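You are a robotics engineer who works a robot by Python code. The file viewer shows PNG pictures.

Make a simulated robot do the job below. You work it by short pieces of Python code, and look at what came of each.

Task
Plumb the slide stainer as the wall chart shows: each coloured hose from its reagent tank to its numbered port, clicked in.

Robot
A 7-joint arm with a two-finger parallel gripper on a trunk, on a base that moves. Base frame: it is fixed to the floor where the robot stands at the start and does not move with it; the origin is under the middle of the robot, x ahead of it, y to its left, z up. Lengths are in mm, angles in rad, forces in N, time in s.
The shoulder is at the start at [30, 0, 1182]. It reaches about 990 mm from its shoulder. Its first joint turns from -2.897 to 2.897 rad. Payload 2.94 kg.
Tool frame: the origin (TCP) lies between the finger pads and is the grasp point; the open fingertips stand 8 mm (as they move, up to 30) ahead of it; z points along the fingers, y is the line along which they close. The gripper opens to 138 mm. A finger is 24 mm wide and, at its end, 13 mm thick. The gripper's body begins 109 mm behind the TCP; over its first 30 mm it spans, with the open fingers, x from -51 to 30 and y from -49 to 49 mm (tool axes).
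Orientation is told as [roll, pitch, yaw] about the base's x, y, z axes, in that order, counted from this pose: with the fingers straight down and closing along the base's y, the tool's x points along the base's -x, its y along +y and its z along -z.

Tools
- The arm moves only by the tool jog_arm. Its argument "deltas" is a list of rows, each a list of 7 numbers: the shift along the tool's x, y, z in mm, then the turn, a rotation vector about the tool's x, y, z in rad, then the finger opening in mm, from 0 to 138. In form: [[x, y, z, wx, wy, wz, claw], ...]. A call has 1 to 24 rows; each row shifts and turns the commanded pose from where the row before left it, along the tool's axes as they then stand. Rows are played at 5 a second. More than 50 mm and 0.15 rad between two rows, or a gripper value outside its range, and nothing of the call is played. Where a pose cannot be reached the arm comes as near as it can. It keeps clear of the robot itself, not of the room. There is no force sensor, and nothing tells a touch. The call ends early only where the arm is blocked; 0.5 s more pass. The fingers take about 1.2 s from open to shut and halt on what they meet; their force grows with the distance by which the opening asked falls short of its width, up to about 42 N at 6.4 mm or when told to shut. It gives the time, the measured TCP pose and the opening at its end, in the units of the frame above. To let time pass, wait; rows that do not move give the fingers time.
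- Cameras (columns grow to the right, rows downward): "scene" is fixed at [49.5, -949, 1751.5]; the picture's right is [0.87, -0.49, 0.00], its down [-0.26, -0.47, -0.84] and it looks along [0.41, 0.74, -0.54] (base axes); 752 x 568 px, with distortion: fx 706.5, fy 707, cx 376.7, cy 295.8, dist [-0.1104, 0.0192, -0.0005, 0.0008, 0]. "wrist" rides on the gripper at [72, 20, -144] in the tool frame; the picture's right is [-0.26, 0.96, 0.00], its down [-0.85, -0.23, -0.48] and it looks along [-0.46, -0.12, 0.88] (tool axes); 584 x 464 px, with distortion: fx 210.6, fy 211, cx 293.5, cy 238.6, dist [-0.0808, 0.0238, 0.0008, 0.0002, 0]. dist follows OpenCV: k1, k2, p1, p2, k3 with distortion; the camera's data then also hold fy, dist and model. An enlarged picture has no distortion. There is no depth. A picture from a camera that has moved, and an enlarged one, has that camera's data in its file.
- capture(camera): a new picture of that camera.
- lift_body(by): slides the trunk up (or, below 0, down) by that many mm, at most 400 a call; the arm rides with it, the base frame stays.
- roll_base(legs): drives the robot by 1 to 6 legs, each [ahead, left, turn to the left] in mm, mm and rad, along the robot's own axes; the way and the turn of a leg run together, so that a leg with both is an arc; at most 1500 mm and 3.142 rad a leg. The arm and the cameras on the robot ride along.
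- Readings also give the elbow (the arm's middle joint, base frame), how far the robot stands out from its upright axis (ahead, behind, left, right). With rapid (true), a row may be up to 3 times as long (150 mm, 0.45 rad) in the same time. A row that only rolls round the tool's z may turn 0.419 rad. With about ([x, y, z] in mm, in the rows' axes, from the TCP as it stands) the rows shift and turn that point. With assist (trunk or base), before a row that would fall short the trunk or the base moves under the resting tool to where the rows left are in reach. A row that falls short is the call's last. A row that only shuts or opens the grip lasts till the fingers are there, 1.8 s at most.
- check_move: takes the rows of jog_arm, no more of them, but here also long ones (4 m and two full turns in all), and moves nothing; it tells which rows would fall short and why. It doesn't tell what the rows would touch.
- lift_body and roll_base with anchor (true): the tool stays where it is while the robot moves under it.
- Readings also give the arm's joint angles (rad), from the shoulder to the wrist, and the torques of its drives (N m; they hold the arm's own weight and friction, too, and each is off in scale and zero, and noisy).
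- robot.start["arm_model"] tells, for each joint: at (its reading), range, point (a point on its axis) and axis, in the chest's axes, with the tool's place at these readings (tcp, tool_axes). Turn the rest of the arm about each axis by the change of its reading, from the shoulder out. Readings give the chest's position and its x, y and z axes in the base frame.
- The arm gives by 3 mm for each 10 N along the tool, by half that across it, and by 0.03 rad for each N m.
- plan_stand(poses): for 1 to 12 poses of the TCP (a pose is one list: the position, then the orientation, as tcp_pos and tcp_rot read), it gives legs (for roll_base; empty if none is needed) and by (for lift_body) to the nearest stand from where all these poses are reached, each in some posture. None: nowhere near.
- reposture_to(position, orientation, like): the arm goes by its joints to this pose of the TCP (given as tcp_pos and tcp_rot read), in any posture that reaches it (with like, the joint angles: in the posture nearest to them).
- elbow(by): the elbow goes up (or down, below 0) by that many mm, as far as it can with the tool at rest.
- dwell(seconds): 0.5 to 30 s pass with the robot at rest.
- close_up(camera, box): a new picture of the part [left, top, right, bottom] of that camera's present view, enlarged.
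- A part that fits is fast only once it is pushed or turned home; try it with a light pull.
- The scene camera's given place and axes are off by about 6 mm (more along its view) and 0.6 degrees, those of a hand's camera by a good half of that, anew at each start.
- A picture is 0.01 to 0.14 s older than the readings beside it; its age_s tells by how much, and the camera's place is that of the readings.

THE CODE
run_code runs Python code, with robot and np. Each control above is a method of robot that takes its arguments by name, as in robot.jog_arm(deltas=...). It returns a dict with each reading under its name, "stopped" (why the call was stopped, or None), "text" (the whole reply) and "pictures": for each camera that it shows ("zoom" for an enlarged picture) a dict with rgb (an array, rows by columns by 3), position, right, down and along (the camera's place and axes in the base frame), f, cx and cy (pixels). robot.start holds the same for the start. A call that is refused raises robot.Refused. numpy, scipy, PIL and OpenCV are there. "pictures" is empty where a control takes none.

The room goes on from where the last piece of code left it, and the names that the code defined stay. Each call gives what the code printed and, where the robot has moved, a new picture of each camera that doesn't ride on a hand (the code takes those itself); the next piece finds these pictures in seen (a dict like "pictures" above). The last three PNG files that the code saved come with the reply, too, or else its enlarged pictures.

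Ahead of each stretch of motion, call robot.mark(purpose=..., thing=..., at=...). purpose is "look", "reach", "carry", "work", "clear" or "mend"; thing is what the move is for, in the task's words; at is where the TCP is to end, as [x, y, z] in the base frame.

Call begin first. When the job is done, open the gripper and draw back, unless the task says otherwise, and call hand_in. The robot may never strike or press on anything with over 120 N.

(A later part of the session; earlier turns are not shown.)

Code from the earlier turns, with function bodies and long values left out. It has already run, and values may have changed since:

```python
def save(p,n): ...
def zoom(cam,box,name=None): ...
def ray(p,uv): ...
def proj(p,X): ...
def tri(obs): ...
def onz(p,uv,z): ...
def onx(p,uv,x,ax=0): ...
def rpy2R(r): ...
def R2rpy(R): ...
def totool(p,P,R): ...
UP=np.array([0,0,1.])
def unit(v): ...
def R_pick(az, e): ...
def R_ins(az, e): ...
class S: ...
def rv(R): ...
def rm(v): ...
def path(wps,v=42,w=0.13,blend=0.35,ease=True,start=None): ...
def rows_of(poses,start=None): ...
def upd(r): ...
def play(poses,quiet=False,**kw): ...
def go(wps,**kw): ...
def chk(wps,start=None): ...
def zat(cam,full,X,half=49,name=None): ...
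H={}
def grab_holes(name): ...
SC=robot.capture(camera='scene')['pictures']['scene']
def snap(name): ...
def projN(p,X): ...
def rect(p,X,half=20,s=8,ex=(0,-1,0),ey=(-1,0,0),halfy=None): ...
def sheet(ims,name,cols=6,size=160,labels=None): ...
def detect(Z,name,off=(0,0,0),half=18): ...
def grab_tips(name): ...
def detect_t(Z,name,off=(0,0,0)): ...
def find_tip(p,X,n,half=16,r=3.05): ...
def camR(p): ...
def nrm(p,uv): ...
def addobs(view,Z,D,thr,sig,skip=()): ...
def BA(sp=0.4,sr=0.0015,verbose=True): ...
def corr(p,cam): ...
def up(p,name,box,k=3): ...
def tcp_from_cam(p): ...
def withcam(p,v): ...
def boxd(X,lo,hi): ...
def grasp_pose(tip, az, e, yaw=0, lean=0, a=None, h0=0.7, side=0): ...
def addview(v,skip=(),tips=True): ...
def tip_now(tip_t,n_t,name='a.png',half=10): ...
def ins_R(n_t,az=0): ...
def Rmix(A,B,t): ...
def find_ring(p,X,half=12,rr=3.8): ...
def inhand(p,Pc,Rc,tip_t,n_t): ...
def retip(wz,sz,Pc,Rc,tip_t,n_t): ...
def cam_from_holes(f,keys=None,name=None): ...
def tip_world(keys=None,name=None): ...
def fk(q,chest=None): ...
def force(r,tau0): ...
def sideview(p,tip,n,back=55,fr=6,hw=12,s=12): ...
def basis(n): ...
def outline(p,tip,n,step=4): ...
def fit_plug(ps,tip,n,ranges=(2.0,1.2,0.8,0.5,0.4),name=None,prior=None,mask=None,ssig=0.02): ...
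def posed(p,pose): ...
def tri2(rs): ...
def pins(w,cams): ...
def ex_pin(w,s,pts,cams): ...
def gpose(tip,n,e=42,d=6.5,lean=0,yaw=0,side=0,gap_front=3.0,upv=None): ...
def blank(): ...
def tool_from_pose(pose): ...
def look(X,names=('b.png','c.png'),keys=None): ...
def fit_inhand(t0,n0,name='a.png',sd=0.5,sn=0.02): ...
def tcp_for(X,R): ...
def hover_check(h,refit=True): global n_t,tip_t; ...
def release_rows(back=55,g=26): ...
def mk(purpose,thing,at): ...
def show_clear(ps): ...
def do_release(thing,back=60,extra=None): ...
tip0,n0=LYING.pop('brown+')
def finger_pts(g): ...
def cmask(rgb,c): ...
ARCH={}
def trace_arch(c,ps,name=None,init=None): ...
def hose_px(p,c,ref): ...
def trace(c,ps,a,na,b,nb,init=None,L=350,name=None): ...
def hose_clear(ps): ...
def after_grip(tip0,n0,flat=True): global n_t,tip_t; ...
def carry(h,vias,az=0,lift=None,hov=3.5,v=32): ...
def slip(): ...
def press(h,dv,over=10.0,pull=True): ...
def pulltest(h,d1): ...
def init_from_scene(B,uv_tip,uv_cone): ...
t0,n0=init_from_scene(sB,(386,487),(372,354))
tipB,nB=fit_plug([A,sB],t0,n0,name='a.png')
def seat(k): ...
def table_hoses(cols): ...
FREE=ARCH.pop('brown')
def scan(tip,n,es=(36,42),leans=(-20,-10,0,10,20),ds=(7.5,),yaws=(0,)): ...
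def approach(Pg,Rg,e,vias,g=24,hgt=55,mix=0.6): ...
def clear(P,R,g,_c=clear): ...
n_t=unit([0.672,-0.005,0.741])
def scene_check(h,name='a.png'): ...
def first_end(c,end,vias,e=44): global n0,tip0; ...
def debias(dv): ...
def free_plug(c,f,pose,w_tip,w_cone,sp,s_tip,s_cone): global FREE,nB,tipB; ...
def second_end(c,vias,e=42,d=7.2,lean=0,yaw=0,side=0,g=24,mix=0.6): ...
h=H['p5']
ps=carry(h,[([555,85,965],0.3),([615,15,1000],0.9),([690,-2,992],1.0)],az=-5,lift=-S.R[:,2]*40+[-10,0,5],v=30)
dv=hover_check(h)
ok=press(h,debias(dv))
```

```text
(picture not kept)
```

```python
BIAS=np.array([1.6,-2.2,0.0])
ps=first_end('red','+',[([525,90,1030],0.5)])
mk('reach','red hose',S.at); play(ps); A,B=after_grip(tip0,n0)
```

```text
{'table': 1.1, 'tray': 76.3, 'tank': 65.7, 'cap': 74.5, 'shelf': 144.0, 'body': 192.0, 'plugs': 2.3, 'seated': 85.6, 'hoses': 26.2}
22 [96.8, 99.0, 99.0, 99.0, 99.0, 99.0, 98.8, 96.6, 94.3, 91.6, 87.6, 84.2, 82.4, 68.3, 56.2, 43.6, 21.0, 7.3, 4.0, 1.1, 1.1, 1.1]
pi75 pi84 pi95 pi107 br117 br112 br108 br105 br102 br101 br100 br99 br98 br98 br102 br102 br97 br93 br91 br91 br91 br91
every row is in reach
t 92.3 tcp [510.3 193.5 887.9] err [ 2.49 -1.44 -0.5 ] rot err [ 0.18 -0.   -0.18] gap 13.0 q [-0.276, 0.934, -0.354, 1.817, 1.405, 1.114, 0.494]
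holes used ['purple'] corr [ 0.01  0.36  0.23 -0.13 -0.25  0.39] rms 0.01
true-cmd [ 2.46 -1.72  0.45] [ 0.11  0.09 -0.22]
plug tip [12.9   1.19 46.15] n [0.7  0.02 0.71] az 1.9 el 45.6 pts [93] med 0.12 scale/dil [ 0.58 -0.01]
in hand: shift [-0.53  0.56 -0.13] e 43.9 -> 44.4
a 19.5 depth 4.9 front gap 2.7 gap 13.0
at 92 s; pictures: scene, b.png, c.png, a.png
```

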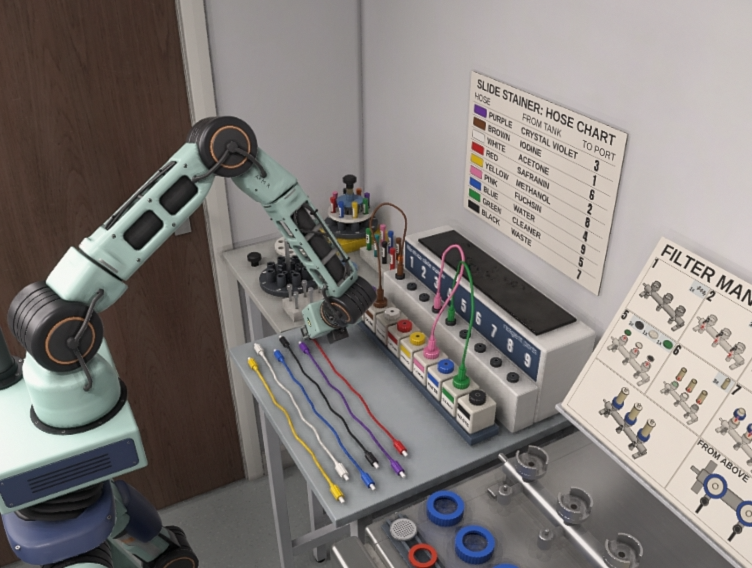

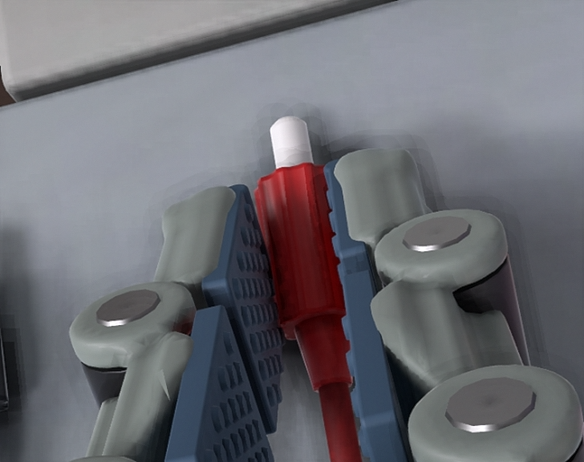

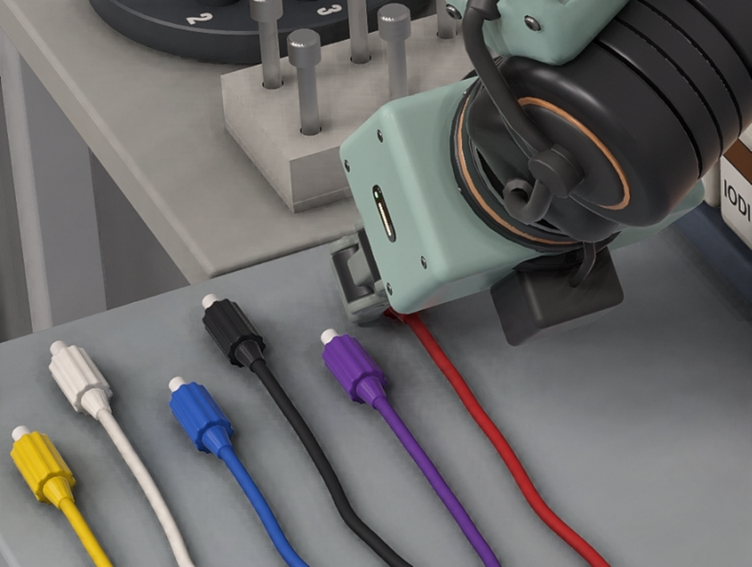

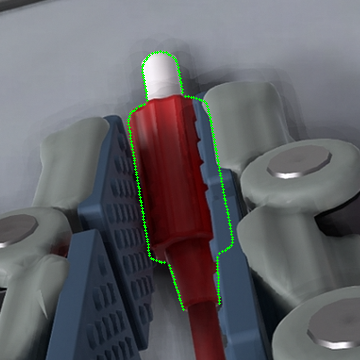

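```python
h=H['p2']
ps=carry(h,[([514,222,960],0.35),([570,130,1000],0.85),([668,100,1003],1.0)],az=15,hov=4.5,v=30)
mk('carry','red hose',S.at); play(ps); dv=hover_check(h); zoom('scene',[320,190,560,410],'a.png')
```

```text
25 [13.5, 36.5, 47.6, 56.2, 64.8, 74.1, 83.3, 90.1, 90.8, 91.5, 91.9, 91.9, 90.0, 86.3, 83.3, 80.0, 75.8, 69.2, 56.9, 45.7, 40.0, 41.3, 20.2, 17.9, 17.9]
br92 br98 br100 br100 br102 br107 br112 br111 br110 br108 br103 br97 br92 br87 br83 br78 br72 br62 br47 br39 br32 br22 br18 br13 br11
every row is in reach
t 97.6 tcp [ 703.5  138.4 1013.8] err [ 2.66 -1.89 -0.25] rot err [ 0.05  0.38 -0.65] gap 13.0 q [0.01, 0.658, 0.265, 1.785, 1.033, -0.112, -1.192]
t 98.3 tcp [ 703.5  137.5 1010.2] err [ 2.66 -2.79  0.15] rot err [-0.03  0.35 -0.62] gap 13.0 q [0.026, 0.668, 0.288, 1.785, 1.014, -0.127, -1.183]
plug tip [13.16  1.38 46.3 ] n [0.7  0.03 0.72] az 2.4 el 45.7 pts [90] med 0.08 scale/dil [0.04 0.02]
in hand: shift [0.26 0.75 0.15] e 44.4 -> 44.3
holes used ['purple', 'white', 'red', 'p2', 'p3', 'p6'] corr [ 1.16 -0.75  0.2  -0.49 -0.58  0.08] rms 0.02
true-cmd [ 2.8  -3.85 -1.06] [ 0.02  0.36 -0.7 ]
tip-hole [ 0.88 -1.74  3.  ] axis [ -0.34   0.45 -57.3 ]
at 99 s; pictures: scene, b.png, c.png, a.png
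```

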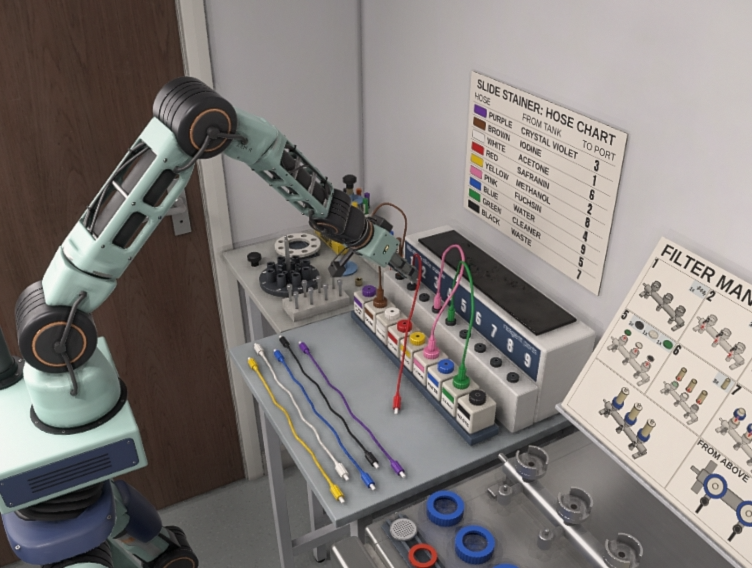

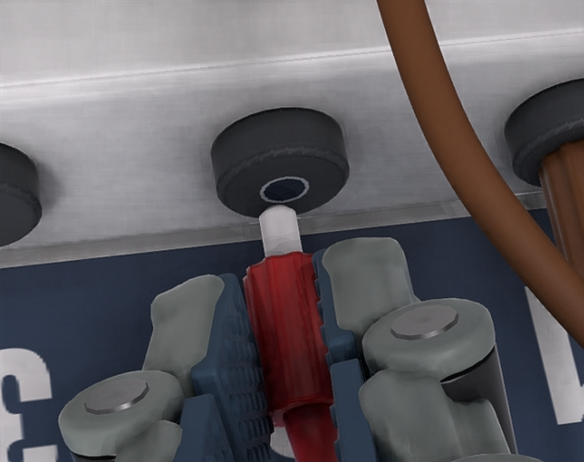

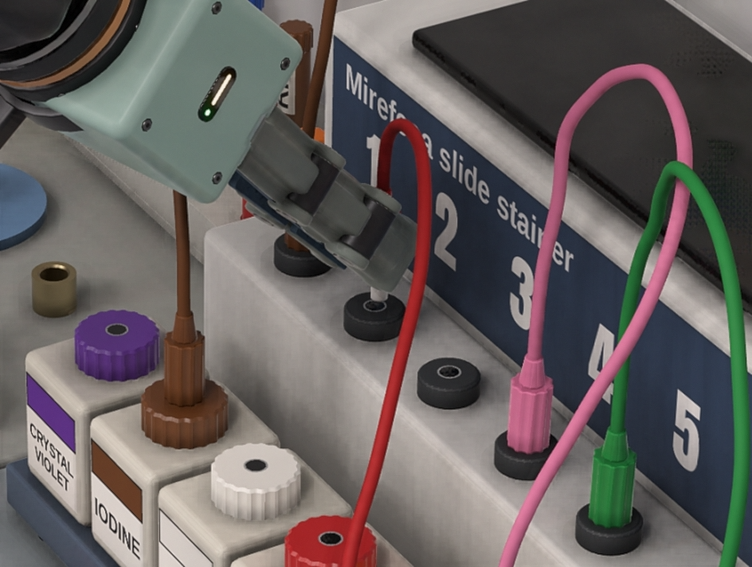

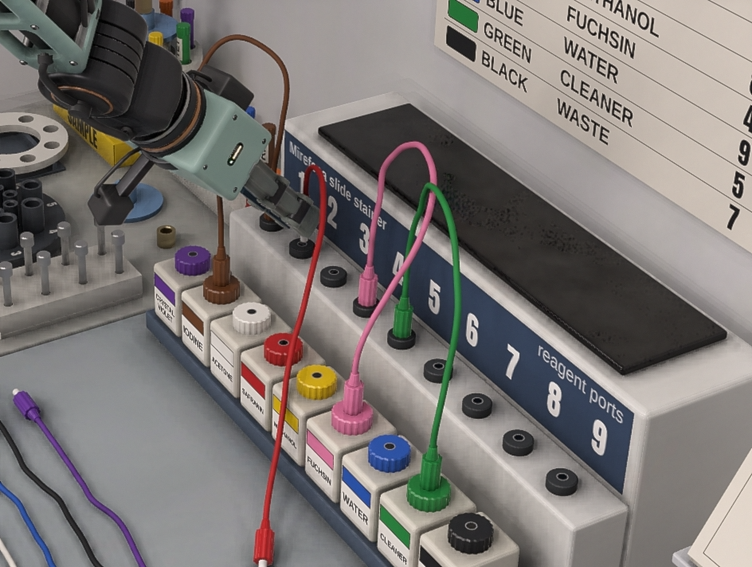

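```python
mk('work','red hose',S.at); ok=press(h,debias(dv))
if ok:
    seat('p2'); R_=S.R.copy(); P_=S.P.copy()
    do_release('red hose',back=70,extra=[([590,100,1090],R_,24),([525,50,1065],ins_R(n_t,-5),24)])
    f=snap('v14'); save(f,'a.png'); pose=cam_from_holes(f); sp=corr(zoom('scene',[330,330,480,443],'b.png'),'scene'); blank()
```

```text
t 100.1 tcp [702.2 140.6 993.5] err [ 1.71 -1.57  7.96] rot err [ 0.16 -0.61 -0.7 ] gap 13.0 q [0.112, 0.726, 0.407, 1.794, 0.899, -0.215, -1.127]
holes used ['purple', 'white', 'red', 'yellow', 'p3', 'p6'] corr [ 0.75  0.15 -0.33 -0.78  0.56  1.6 ] rms 0.03
true-cmd [ 2.29 -3.67  8.27] [ 0.19 -0.59 -0.77]
slip along -0.1 across 0.0 (match 0.55)
pressed: tip-hole [  0.74   0.4  -11.66] F [  2.32   1.5  -14.23]
t 101.0 tcp [702.  139.6 993.8] err [ 1.51 -2.57 -3.51] rot err [ 0.04  0.43 -0.65] gap 13.0 q [0.068, 0.705, 0.346, 1.787, 0.953, -0.169, -1.15]
holes used ['purple', 'white', 'red', 'p3', 'p6'] corr [ 1.52  0.07  0.24 -1.52  0.18  0.95] rms 0.02
true-cmd [ 2.9  -3.59 -2.92] [ 0.02  0.53 -0.71]
slip along -0.1 across 0.0 (match 0.56)
pulled: tip-hole [  0.51   0.39 -11.52] F [-2.48 -0.67  3.81]
HOLDS
t 104.0 tcp [ 527.    49.7 1065. ] err [ 2.  -0.3  0. ] rot err [-0.39  0.06 -0.48] gap 24.3 q [0.141, 0.182, 0.4, 2.384, 1.119, -0.349, -0.915]
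holes used ['purple', 'white', 'red', 'blue', 'black', 'p3', 'p7', 'p8'] corr [ 1.14 -0.88 -1.37 -0.37  0.6  -0.16] rms 0.03
at 104 s; pictures: scene, a.png, b.png, z.png
```

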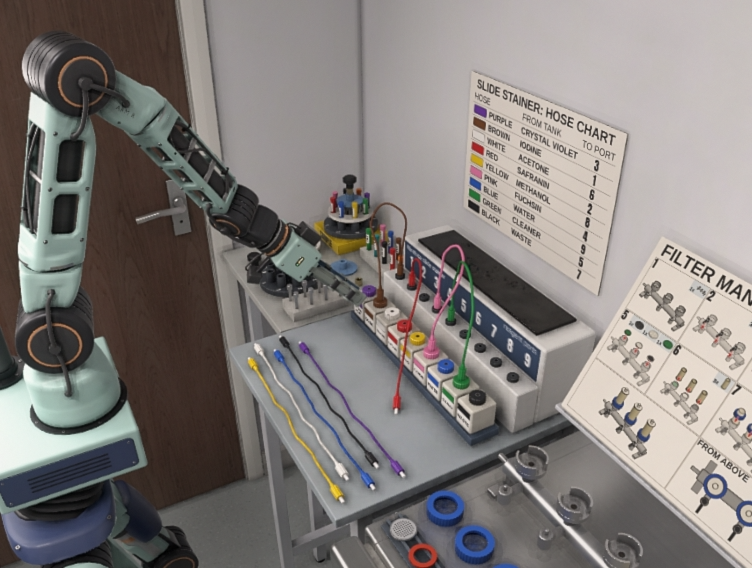

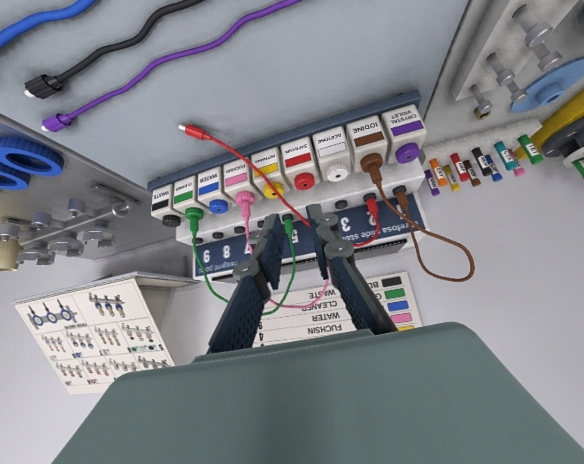

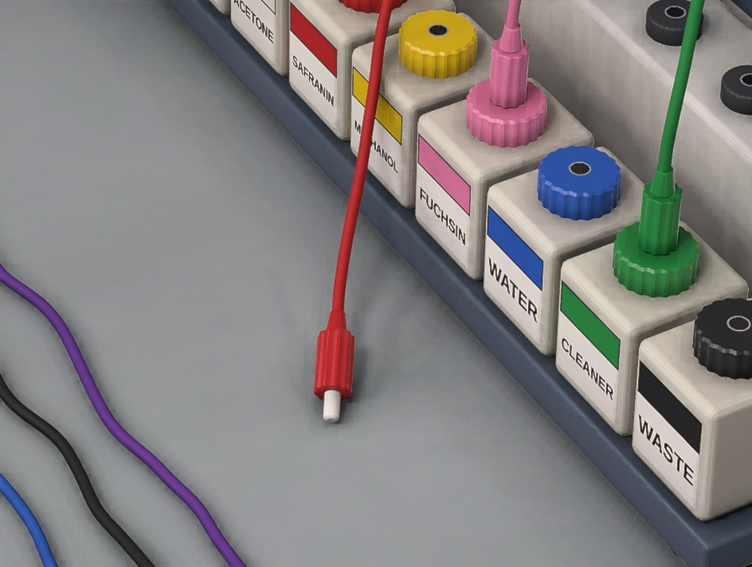

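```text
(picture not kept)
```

```python
def free_plug(c,f,pose,w_tip,w_cone,sp,s_tip,s_cone,fixed=None):
    global tipB,nB,FREE
    F=posed(f,pose); t0,e0=tri([(F,w_tip),(sp,s_tip)]); t1,e1=tri([(F,w_cone),(sp,s_cone)]); print(t0,e0,t1,e1,round(np.linalg.norm(t0-t1),1))
    n0=unit(t0-t1); t0=(t0+t1)/2+22.5*n0
    A=posed(zat('wrist',F,t0-22*n0),pose); B=corr(zat('scene',corr(SC,'scene'),t0-22*n0,62),'scene'); S.fA,S.fB=A,B
    tipB,nB=fit_plug([A,B],t0,n0,ranges=(3,2,1.5,1,0.6,0.4),name='a.png')
    sv=corr(zoom('scene',[290,200,560,450]),'scene')
    trace(c,[sv,F],H[fixed or c]+UP*34,UP,tipB-45*nB,-nB,name='b.png'); FREE=ARCH.pop(c)
free_plug('red',f,pose,(179,127),(211,138),sp,(331,419),(338,312),fixed='p2')
scan(tipB,nB,es=(42,),leans=(0,10,20,30))
```

```text
[548.31 -95.67 863.81] [0.2, 0.2] [571.55 -60.2  879.32] [0.1, 0.1] 45.2
plug tip [548.17 -95.11 862.9 ] n [-0.51 -0.78 -0.37] az -123.5 el -21.5 pts [155, 129] med 0.06 scale/dil [-0.04  0.01 -0.16  0.02]
red len 346 [[725, 144, 998], [722, 132, 1030], [714, 98, 1040], [697, 68, 1031], [676, 45, 1011], [655, 27, 988], [635, 10, 963], [618, -6, 935], [601, -25, 909], [581, -47, 888]]
42 0 7.5 0 {'table': 7.9, 'tank': 9.3, 'cap': 14.7, 'seated': 14.3} [-0. 26. 56.]
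42 10 7.5 0 {'table': 4.7, 'tank': 18.0, 'cap': 24.9} [-10.  26.  48.]
42 20 7.5 0 {'table': 1.9} [-20.  24.  40.]
42 30 7.5 0 {'table': -0.9} [-30.  21.  33.]
at 104 s; pictures: a.png, b.png
```

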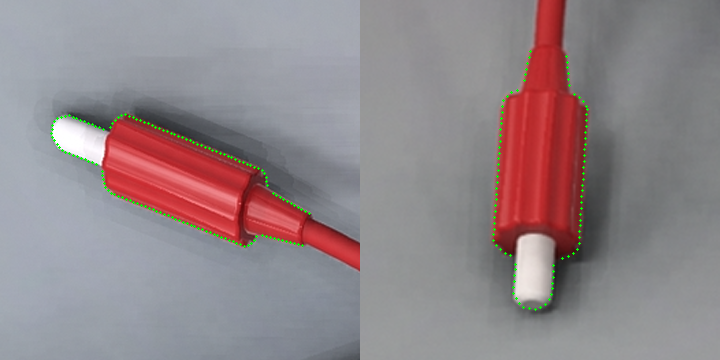

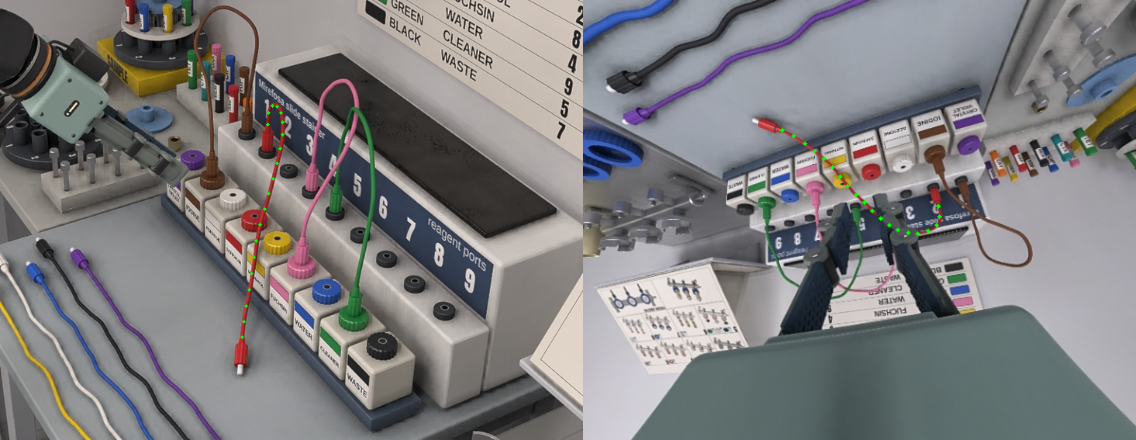

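```python
ps=second_end('red',[([515,-25,1010],0.65)],lean=11)
mk('reach','red hose',S.at); play(ps); A,B=after_grip(tipB,nB)
```

```text
{'table': 4.7, 'tray': 31.9, 'tank': 19.1, 'cap': 26.0, 'shelf': 76.9, 'body': 107.8, 'plugs': 99.0, 'seated': 27.1, 'hoses': 51.9}
18 [99.0, 99.0, 99.0, 99.0, 99.0, 99.0, 99.0, 96.0, 87.0, 74.0, 59.8, 46.8, 28.0, 17.4, 8.6, 4.7, 4.7, 5.7]
fr118 fr113 fr109 fr106 fr103 fr101 fr99 fr96 fr89 fr76 fr62 fr47 fr23 fr14 fr13 fr12 fr12 fr7
every row is in reach
t 110.1 tcp [563.3 -65.  897. ] err [ 1.04 -1.67 -0.52] rot err [ 0.01  0.36 -0.42] gap 13.2 q [-0.559, 1.094, -0.745, 1.443, 0.243, 0.977, -0.942]
holes used ['blue', 'black', 'p8', 'p9'] corr [-0.01  0.93 -0.25 -0.02  0.66  0.62] rms 0.02
true-cmd [ 1.32 -2.91 -0.7 ] [-0.04  0.28 -0.48]
plug tip [13.69  0.37 45.1 ] n [ 0.68 -0.01  0.74] az -0.8 el 47.5 pts [91] med 0.11 scale/dil [ 0.03 -0.06]
in hand: shift [ 0.04 -0.27 -0.02] e 41.7 -> 42.5
a 19.1 depth 7.2 front gap 2.9 gap 13.2
at 110 s; pictures: scene, b.png, c.png, a.png
```

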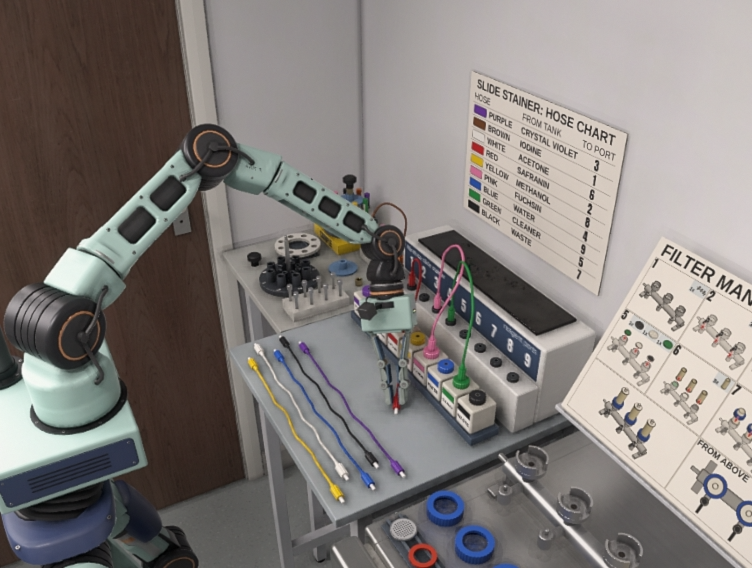

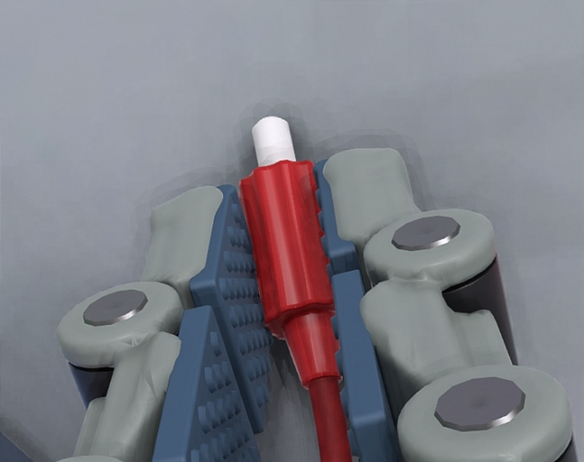

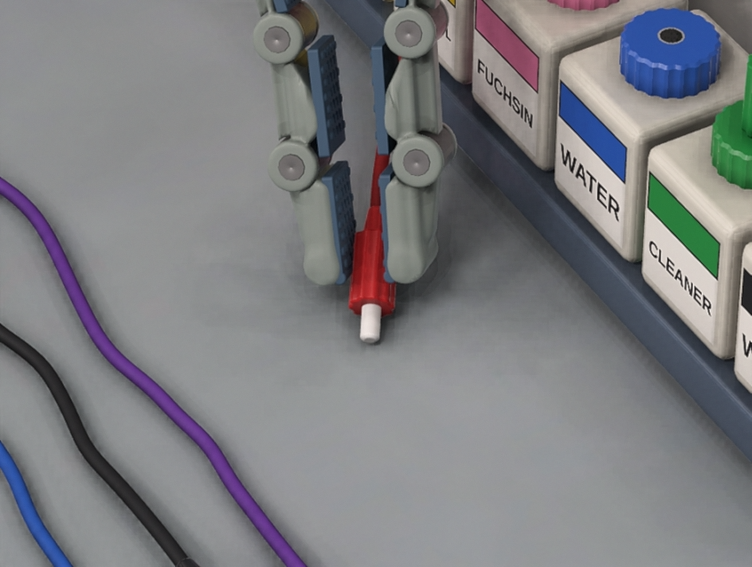

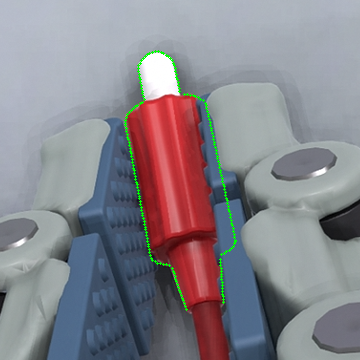

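```python
h=H['red']
ps=carry(h,[([555,-55,955],0.3),([595,20,990],0.85)],az=-15,lift=-S.R[:,2]*40+[-10,0,5],hov=4.5,v=30)
mk('carry','red hose',S.at); play(ps); dv=hover_check(h); zoom('scene',[320,190,560,410],'a.png')
```

```text
17 [18.6, 35.4, 43.6, 44.9, 49.6, 54.3, 56.0, 57.1, 59.2, 61.7, 64.2, 66.5, 64.4, 50.8, 36.2, 22.3, 18.3]
pi37 pi52 pi58 pi60 pi62 pi63 pi61 pi61 pi62 pi64 pi67 pi71 pi74 pi75 pi67 pi66 pi67
every row is in reach
t 114.0 tcp [629.9  52.7 993.2] err [ 1.81 -1.58 -1.3 ] rot err [-0.    0.18 -0.33] gap 13.2 q [-0.667, 0.616, -0.527, 2.023, 0.867, -0.11, -0.3]
plug tip [13.88  0.13 45.11] n [ 0.69 -0.02  0.73] az -1.5 el 46.7 pts [88] med 0.09 scale/dil [-0.22 -0.03]
in hand: shift [ 0.19 -0.5   0.01] e 42.5 -> 43.3
holes used ['purple', 'white', 'red', 'yellow', 'blue', 'black', 'p3', 'p6', 'p7', 'p8'] corr [ 0.7   0.61 -1.35 -1.04  0.92  1.24] rms 0.03
true-cmd [ 2.08 -2.64 -1.63] [-0.02  0.14 -0.34]
tip-hole [ 0.16 -0.76  2.69] axis [ -1.05  -0.29 -57.29]
at 114 s; pictures: scene, b.png, c.png, a.png
```

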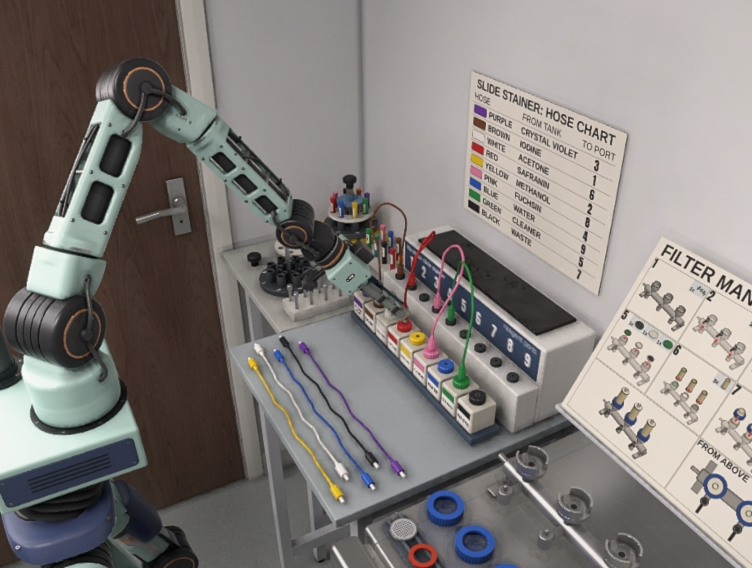

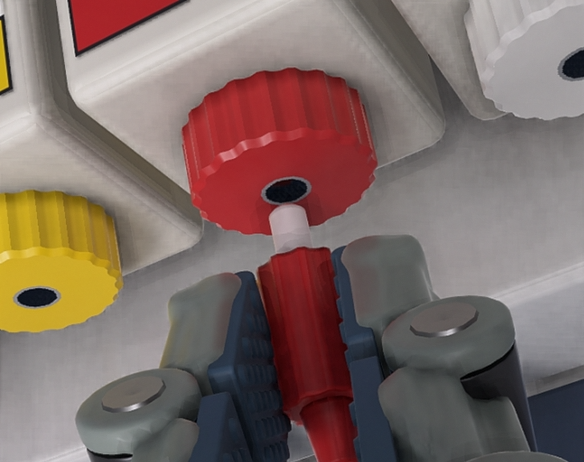

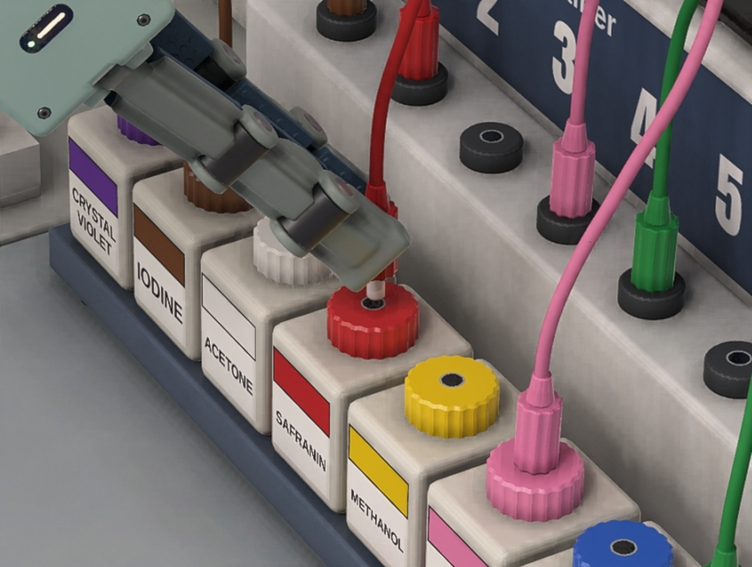

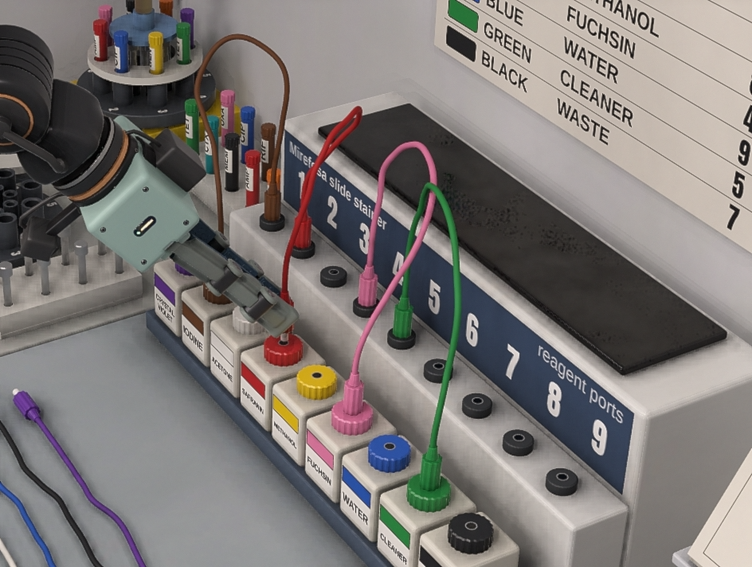

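```python
mk('work','red hose',S.at); ok=press(h,debias(dv))
if ok:
    seat('red'); R_=S.R.copy(); P_=S.P.copy()
    do_release('red hose',back=50,extra=[([560,80,1045],ins_R(n_t,-5),24)])
    f=snap('v15'); sv=corr(zoom('scene',[320,190,560,410]),'scene'); F=corr(f,'wrist')
    trace_arch('red',[sv,F],'a.png'); zoom('scene',[350,250,474,343],'b.png'); blank()
```

```text
t 115.4 tcp [629.7  54.8 978.5] err [ 1.24 -0.1   8.19] rot err [-0.19 -0.96 -0.39] gap 12.7 q [-0.588, 0.635, -0.424, 2.028, 0.819, -0.192, -0.262]
holes used ['purple', 'white', 'yellow', 'blue', 'black', 'p3', 'p7'] corr [ 0.63 -0.34 -0.63 -0.33  0.98  1.51] rms 0.03
true-cmd [ 1.86 -2.7   7.99] [-0.18 -0.84 -0.35]
slip along -0.4 across -0.2 (match 0.78)
pressed: tip-hole [  1.04  -0.33 -11.16] F [  4.75  -0.83 -17.32]
t 116.1 tcp [630.6  54.1 979.2] err [ 2.14 -0.8  -2.6 ] rot err [ 0.    0.36 -0.25] gap 12.7 q [-0.616, 0.634, -0.464, 2.021, 0.84, -0.147, -0.278]
holes used ['purple', 'white', 'yellow', 'blue', 'black', 'p3'] corr [ 0.13  0.09 -1.54 -0.75  0.48  0.44] rms 0.03
true-cmd [ 2.39 -2.87 -2.97] [ 0.    0.3  -0.33]
slip along -0.2 across -0.2 (match 0.77)
pulled: tip-hole [  0.73  -0.35 -11.16] F [-0.01  0.54  1.82]
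HOLDS
t 117.9 tcp [ 562.2   81.2 1044.2] err [ 2.2  1.2 -0.8] rot err [-0.22  0.54 -0.54] gap 24.5 q [-0.703, 0.33, -0.485, 2.258, 0.724, -0.155, -0.358]
red len 347 [[650, 48, 981], [650, 41, 1018], [654, 32, 1053], [665, 29, 1088], [688, 36, 1114], [717, 56, 1119], [735, 83, 1103], [739, 109, 1078], [732, 131, 1049], [725, 144, 1016]]
at 118 s; pictures: scene, a.png, b.png, z.png
```

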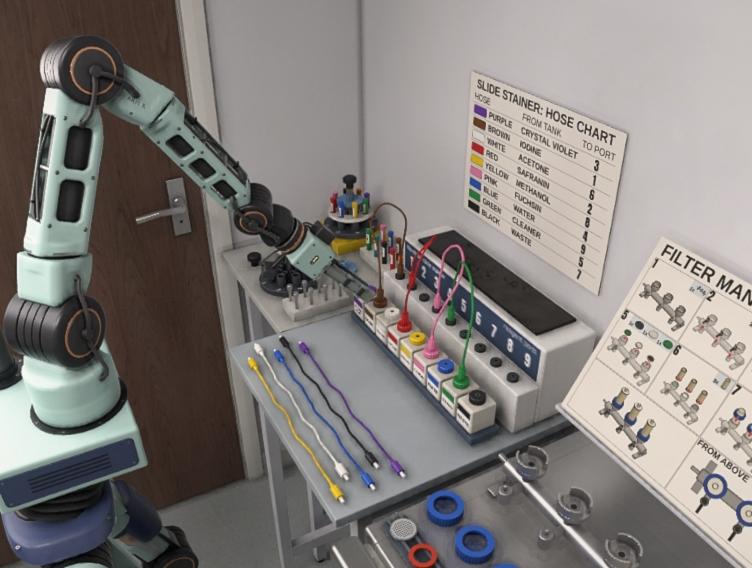

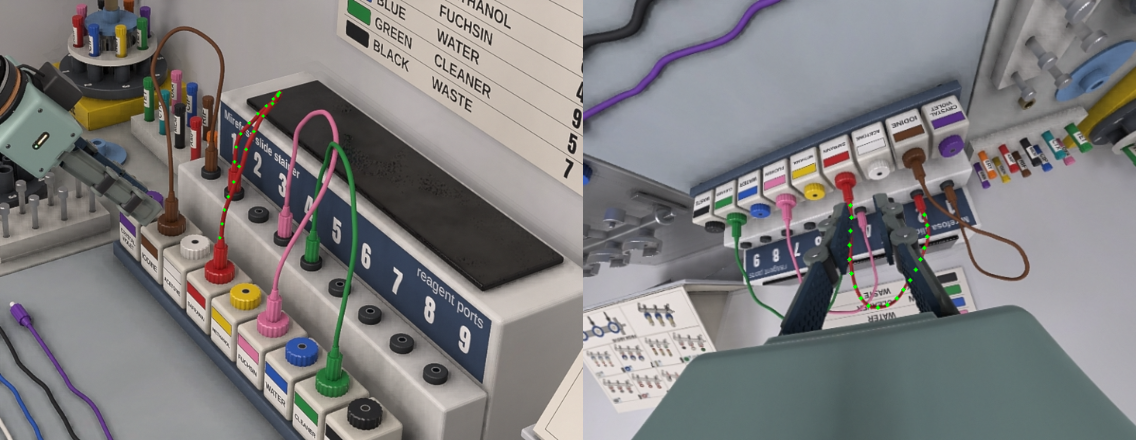

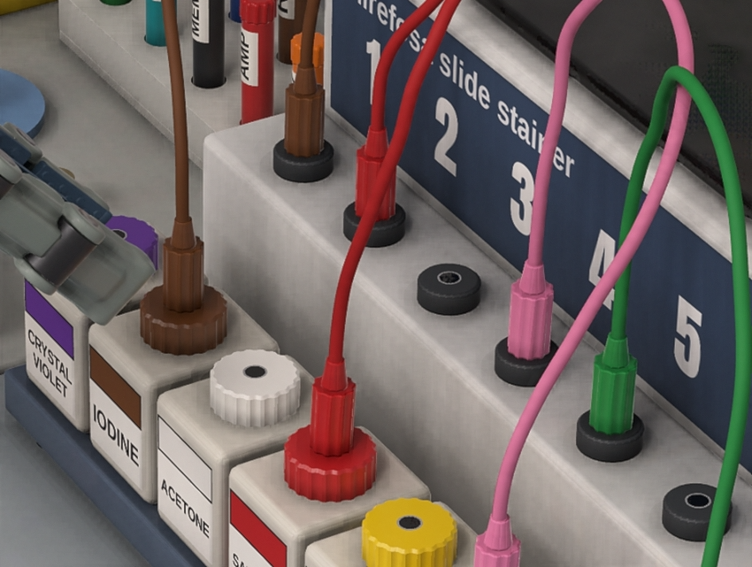

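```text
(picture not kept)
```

```python
BIAS=np.array([2.0,-2.3,-0.2])
ps=first_end('purple','+',[([495,110,1000],0.6)])
mk('reach','purple hose',S.at); play(ps); A,B=after_grip(tip0,n0)
```

```text
{'table': 1.1, 'tray': 104.6, 'tank': 94.1, 'cap': 103.0, 'shelf': 172.5, 'body': 220.5, 'plugs': 14.5, 'seated': 99.0, 'hoses': 0.5}
23 [78.4, 81.9, 87.3, 92.5, 93.4, 95.0, 97.4, 99.0, 99.0, 99.0, 99.0, 94.9, 87.3, 79.4, 71.8, 64.2, 54.6, 30.5, 10.4, 2.6, 0.5, 0.5, 1.1]
re69 re77 re86 br94 br97 br101 br105 br110 br114 br118 br123 re123 re117 re113 re111 re112 re115 re119 re119 re119 re119 re119 re119
every row is in reach
t 123.1 tcp [481.4 156.4 888.3] err [ 2.49  1.36 -0.3 ] rot err [ 0.07 -0.04 -0.74] gap 12.5 q [-0.379, 0.965, -0.572, 1.922, 1.492, 1.274, 0.372]
holes used [] corr [0. 0. 0. 0. 0. 0.] rms None
true-cmd [ 2.36 -0.43  0.14] [ 0.15  0.06 -0.68]
plug tip [12.09  0.34 45.02] n [ 0.7  -0.    0.71] az -0.3 el 45.6 pts [93] med 0.08 scale/dil [ 0.21 -0.01]
in hand: shift [-0.42 -0.29 -0.18] e 43.8 -> 44.4
a 18.1 depth 5.1 front gap 1.4 gap 12.5
at 123 s; pictures: scene, b.png, c.png, a.png
```

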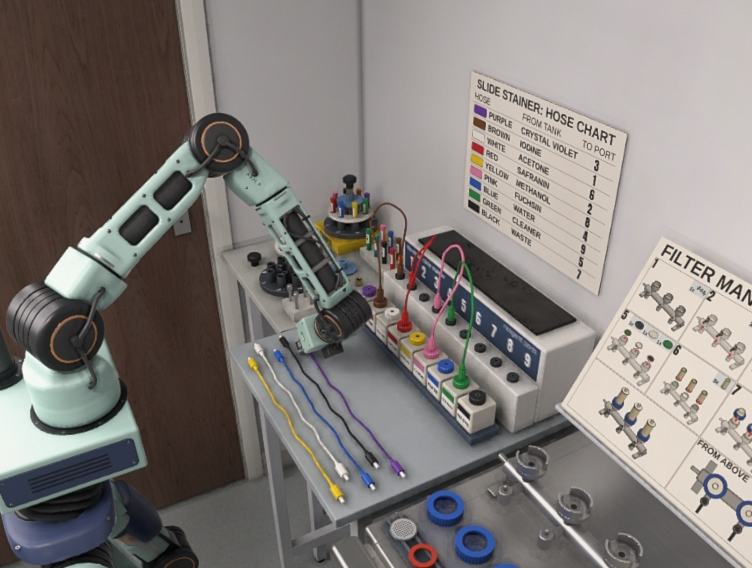

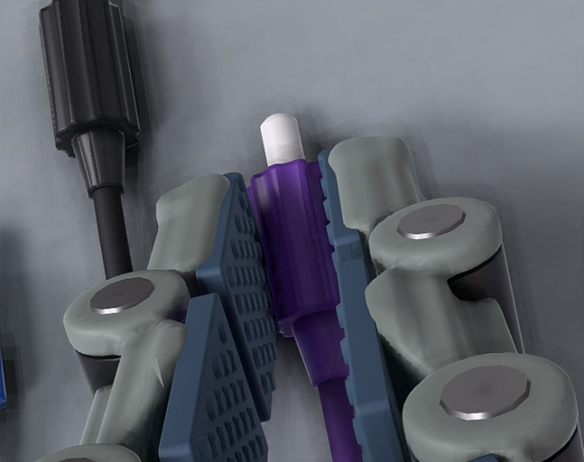

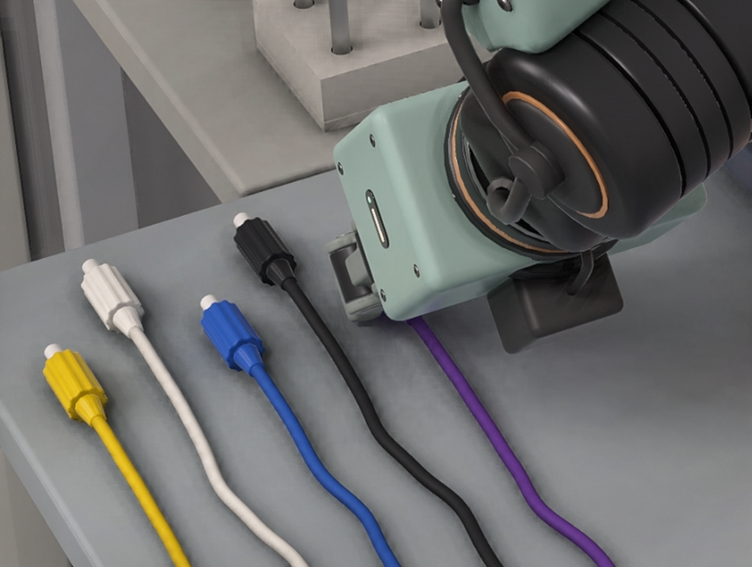

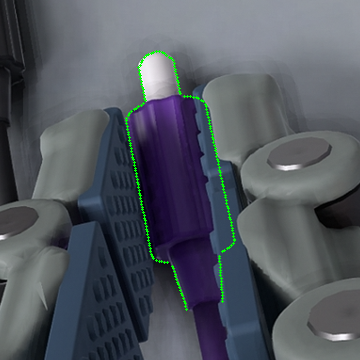

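```python
h=H['purple']
ps=carry(h,[([495,210,960],0.35),([580,205,992],0.85)],az=-5,hov=4.5)
mk('carry','purple hose',S.at); play(ps); dv=hover_check(h); zoom('scene',[280,190,520,440],'a.png')
```

```text
20 [15.4, 45.8, 57.4, 67.1, 77.3, 87.5, 96.5, 99.0, 99.0, 97.1, 93.4, 89.4, 86.1, 83.3, 77.2, 66.2, 47.9, 32.2, 20.8, 16.8]
re119 re116 re115 re120 br129 br128 br127 br124 br121 br116 br109 br102 br95 br87 br76 br61 br39 br23 br28 br29
every row is in reach
t 127.5 tcp [627.3 200.9 991.5] err [ 2.52 -0.41 -1.32] rot err [ 0.31  0.13 -0.88] gap 12.7 q [-1.051, 0.754, -0.717, 1.92, 0.712, -0.026, 0.024]
plug tip [12.2   0.5  45.06] n [ 0.71 -0.01  0.7 ] az -0.5 el 44.8 pts [92] med 0.13 scale/dil [-0.12 -0.04]
in hand: shift [ 0.11 -0.14  0.03] e 44.4 -> 45.2
holes used ['purple', 'white', 'yellow', 'blue', 'p3', 'p6'] corr [ 1.53  0.01 -0.53  0.34  0.97  1.13] rms 0.02
true-cmd [ 2.92 -2.5  -0.97] [ 0.3   0.16 -0.8 ]
tip-hole [ 0.75 -0.15  3.56] axis [ -1.     0.19 -57.29]
at 127 s; pictures: scene, b.png, c.png, a.png
```

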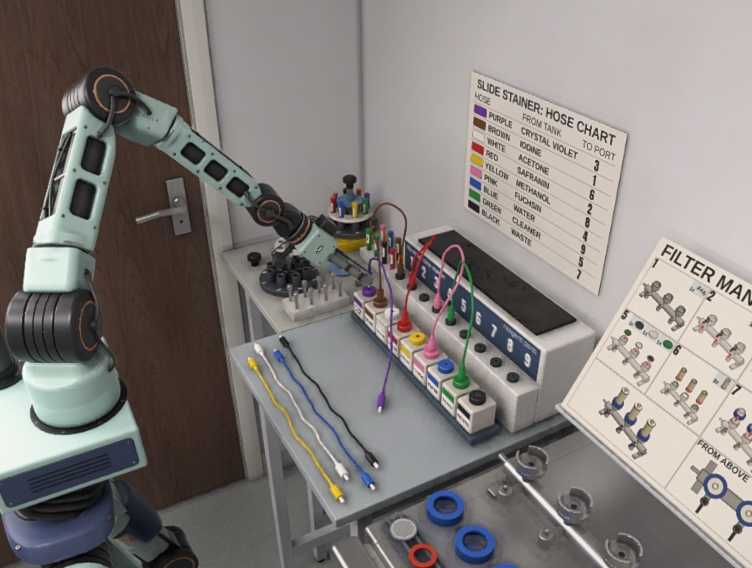

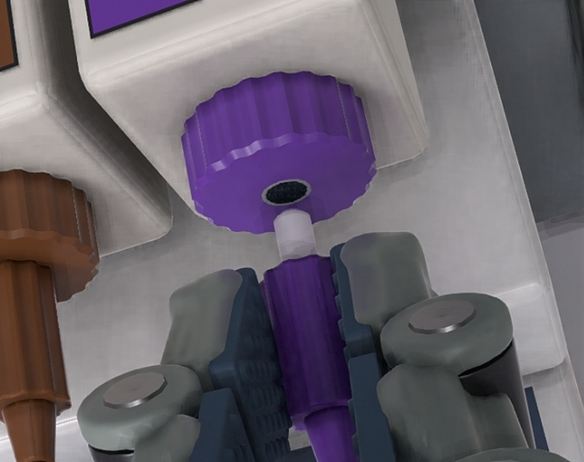

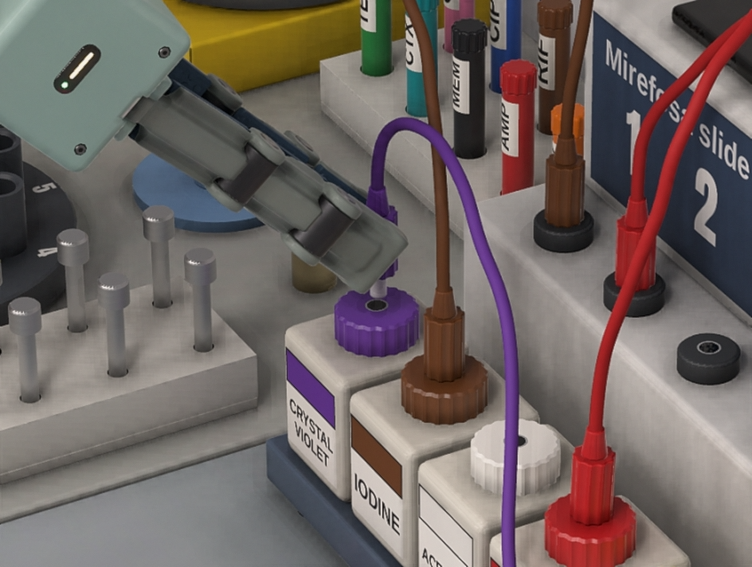

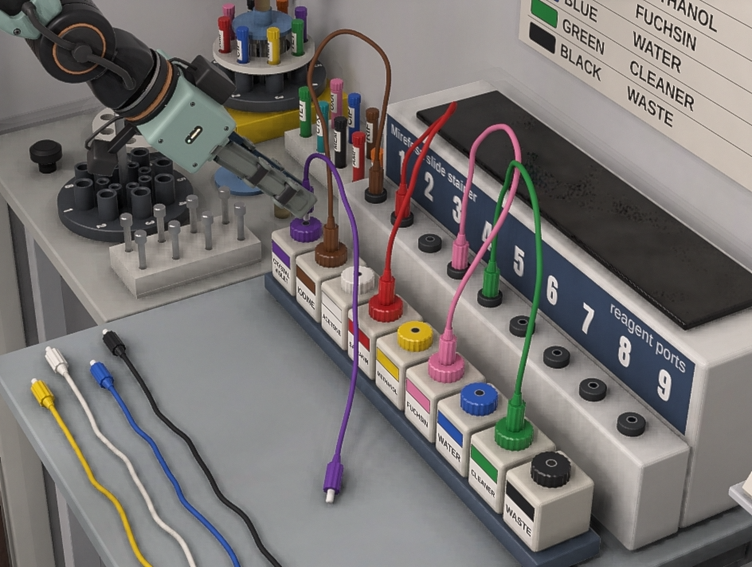

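```python
mk('work','purple hose',S.at); ok=press(h,debias(dv))
```

```text
t 128.8 tcp [628.2 200.7 976.6] err [ 3.62 -0.71  8.84] rot err [ 0.5  -0.75 -0.82] gap 12.7 q [-1.005, 0.775, -0.651, 1.923, 0.707, -0.093, 0.035]
holes used ['white', 'yellow', 'blue', 'p3'] corr [ 1.18  0.6   0.86 -0.25  0.48  1.8 ] rms 0.02
true-cmd [ 2.59 -2.64  8.76] [ 0.52 -0.84 -0.86]
slip along -0.1 across 0.0 (match 0.71)
pressed: tip-hole [  0.91  -0.05 -11.26] F [  7.18  -0.38 -17.23]
t 129.6 tcp [628.1 200.7 977.6] err [ 3.52 -0.71 -2.41] rot err [ 0.33  0.36 -0.82] gap 12.7 q [-1.018, 0.771, -0.674, 1.918, 0.707, -0.056, 0.031]
holes used ['white', 'yellow'] corr [ 1.19  0.37  0.64  0.31 -0.39  1.22] rms 0.02
true-cmd [ 3.45 -2.49 -3.03] [ 0.33  0.39 -0.87]
slip along -0.1 across 0.0 (match 0.71)
pulled: tip-hole [  0.91  -0.03 -11.27] F [-1.1  -0.85  4.58]
HOLDS
at 130 s; pictures: scene, b.png, c.png
```

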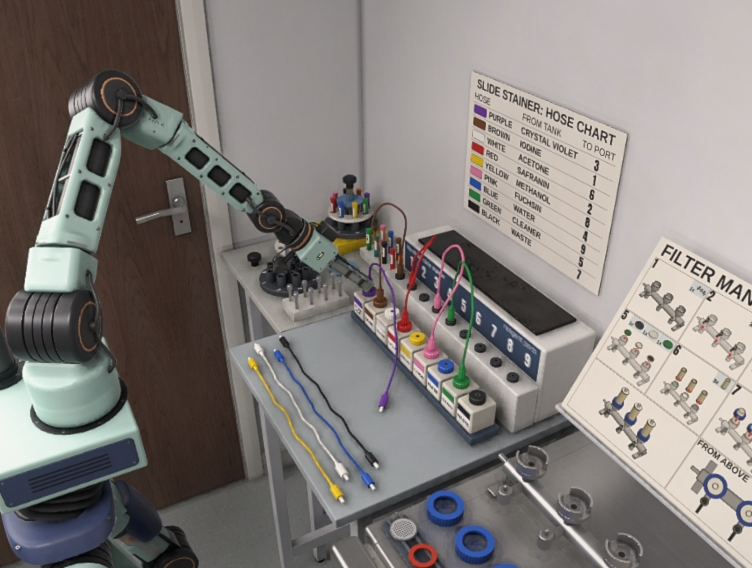

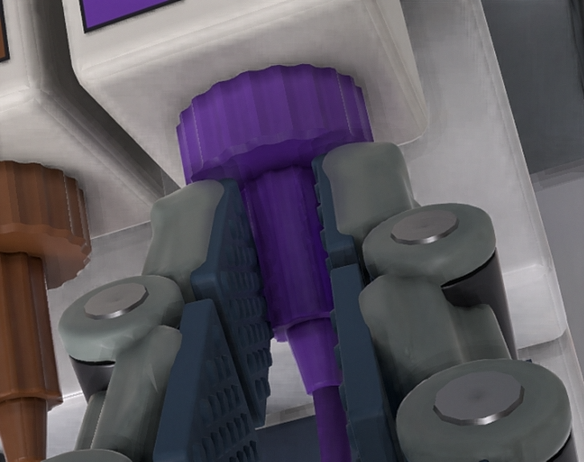

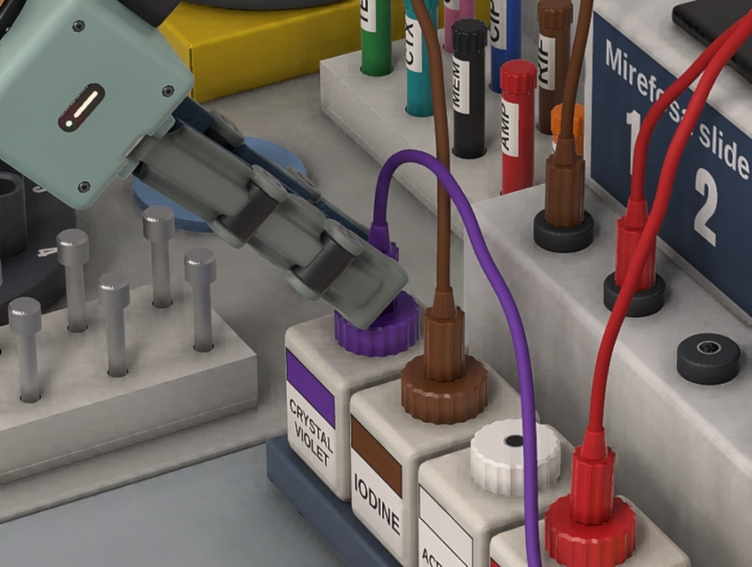

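```python
seat('purple'); R_=S.R.copy()
do_release('purple hose',back=55,extra=[([525,110,1050],ins_R(n_t,-15),24)])
f=snap('v16'); save(f,'a.png'); pose=cam_from_holes(f); sp=corr(zoom('scene',[320,330,470,443],'b.png'),'scene'); blank()
```

```text
t 132.0 tcp [ 527.8  109.7 1050.4] err [ 2.8 -0.3  0.4] rot err [-0.08  0.1  -0.53] gap 24.3 q [-1.475, 0.586, -1.169, 2.29, 0.752, -0.009, 0.065]
holes used ['white', 'yellow', 'blue'] corr [ 1.5  -0.21  1.    0.57 -1.95  0.72] rms 0.02
at 132 s; pictures: scene, a.png, b.png, z.png
```

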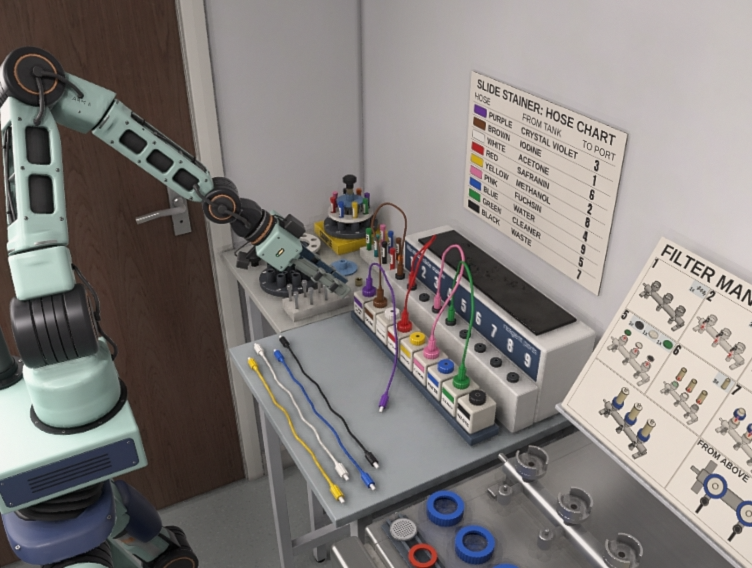

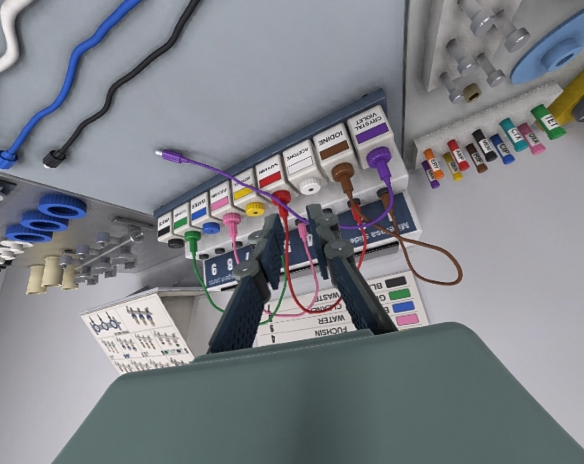

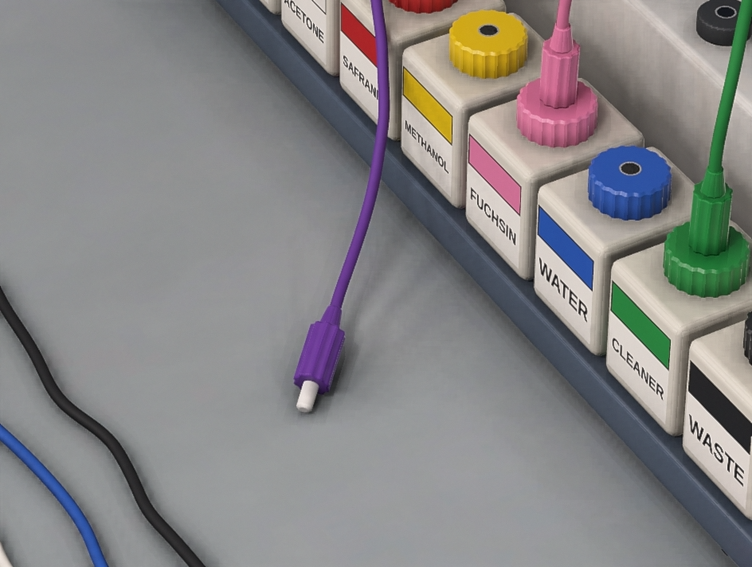

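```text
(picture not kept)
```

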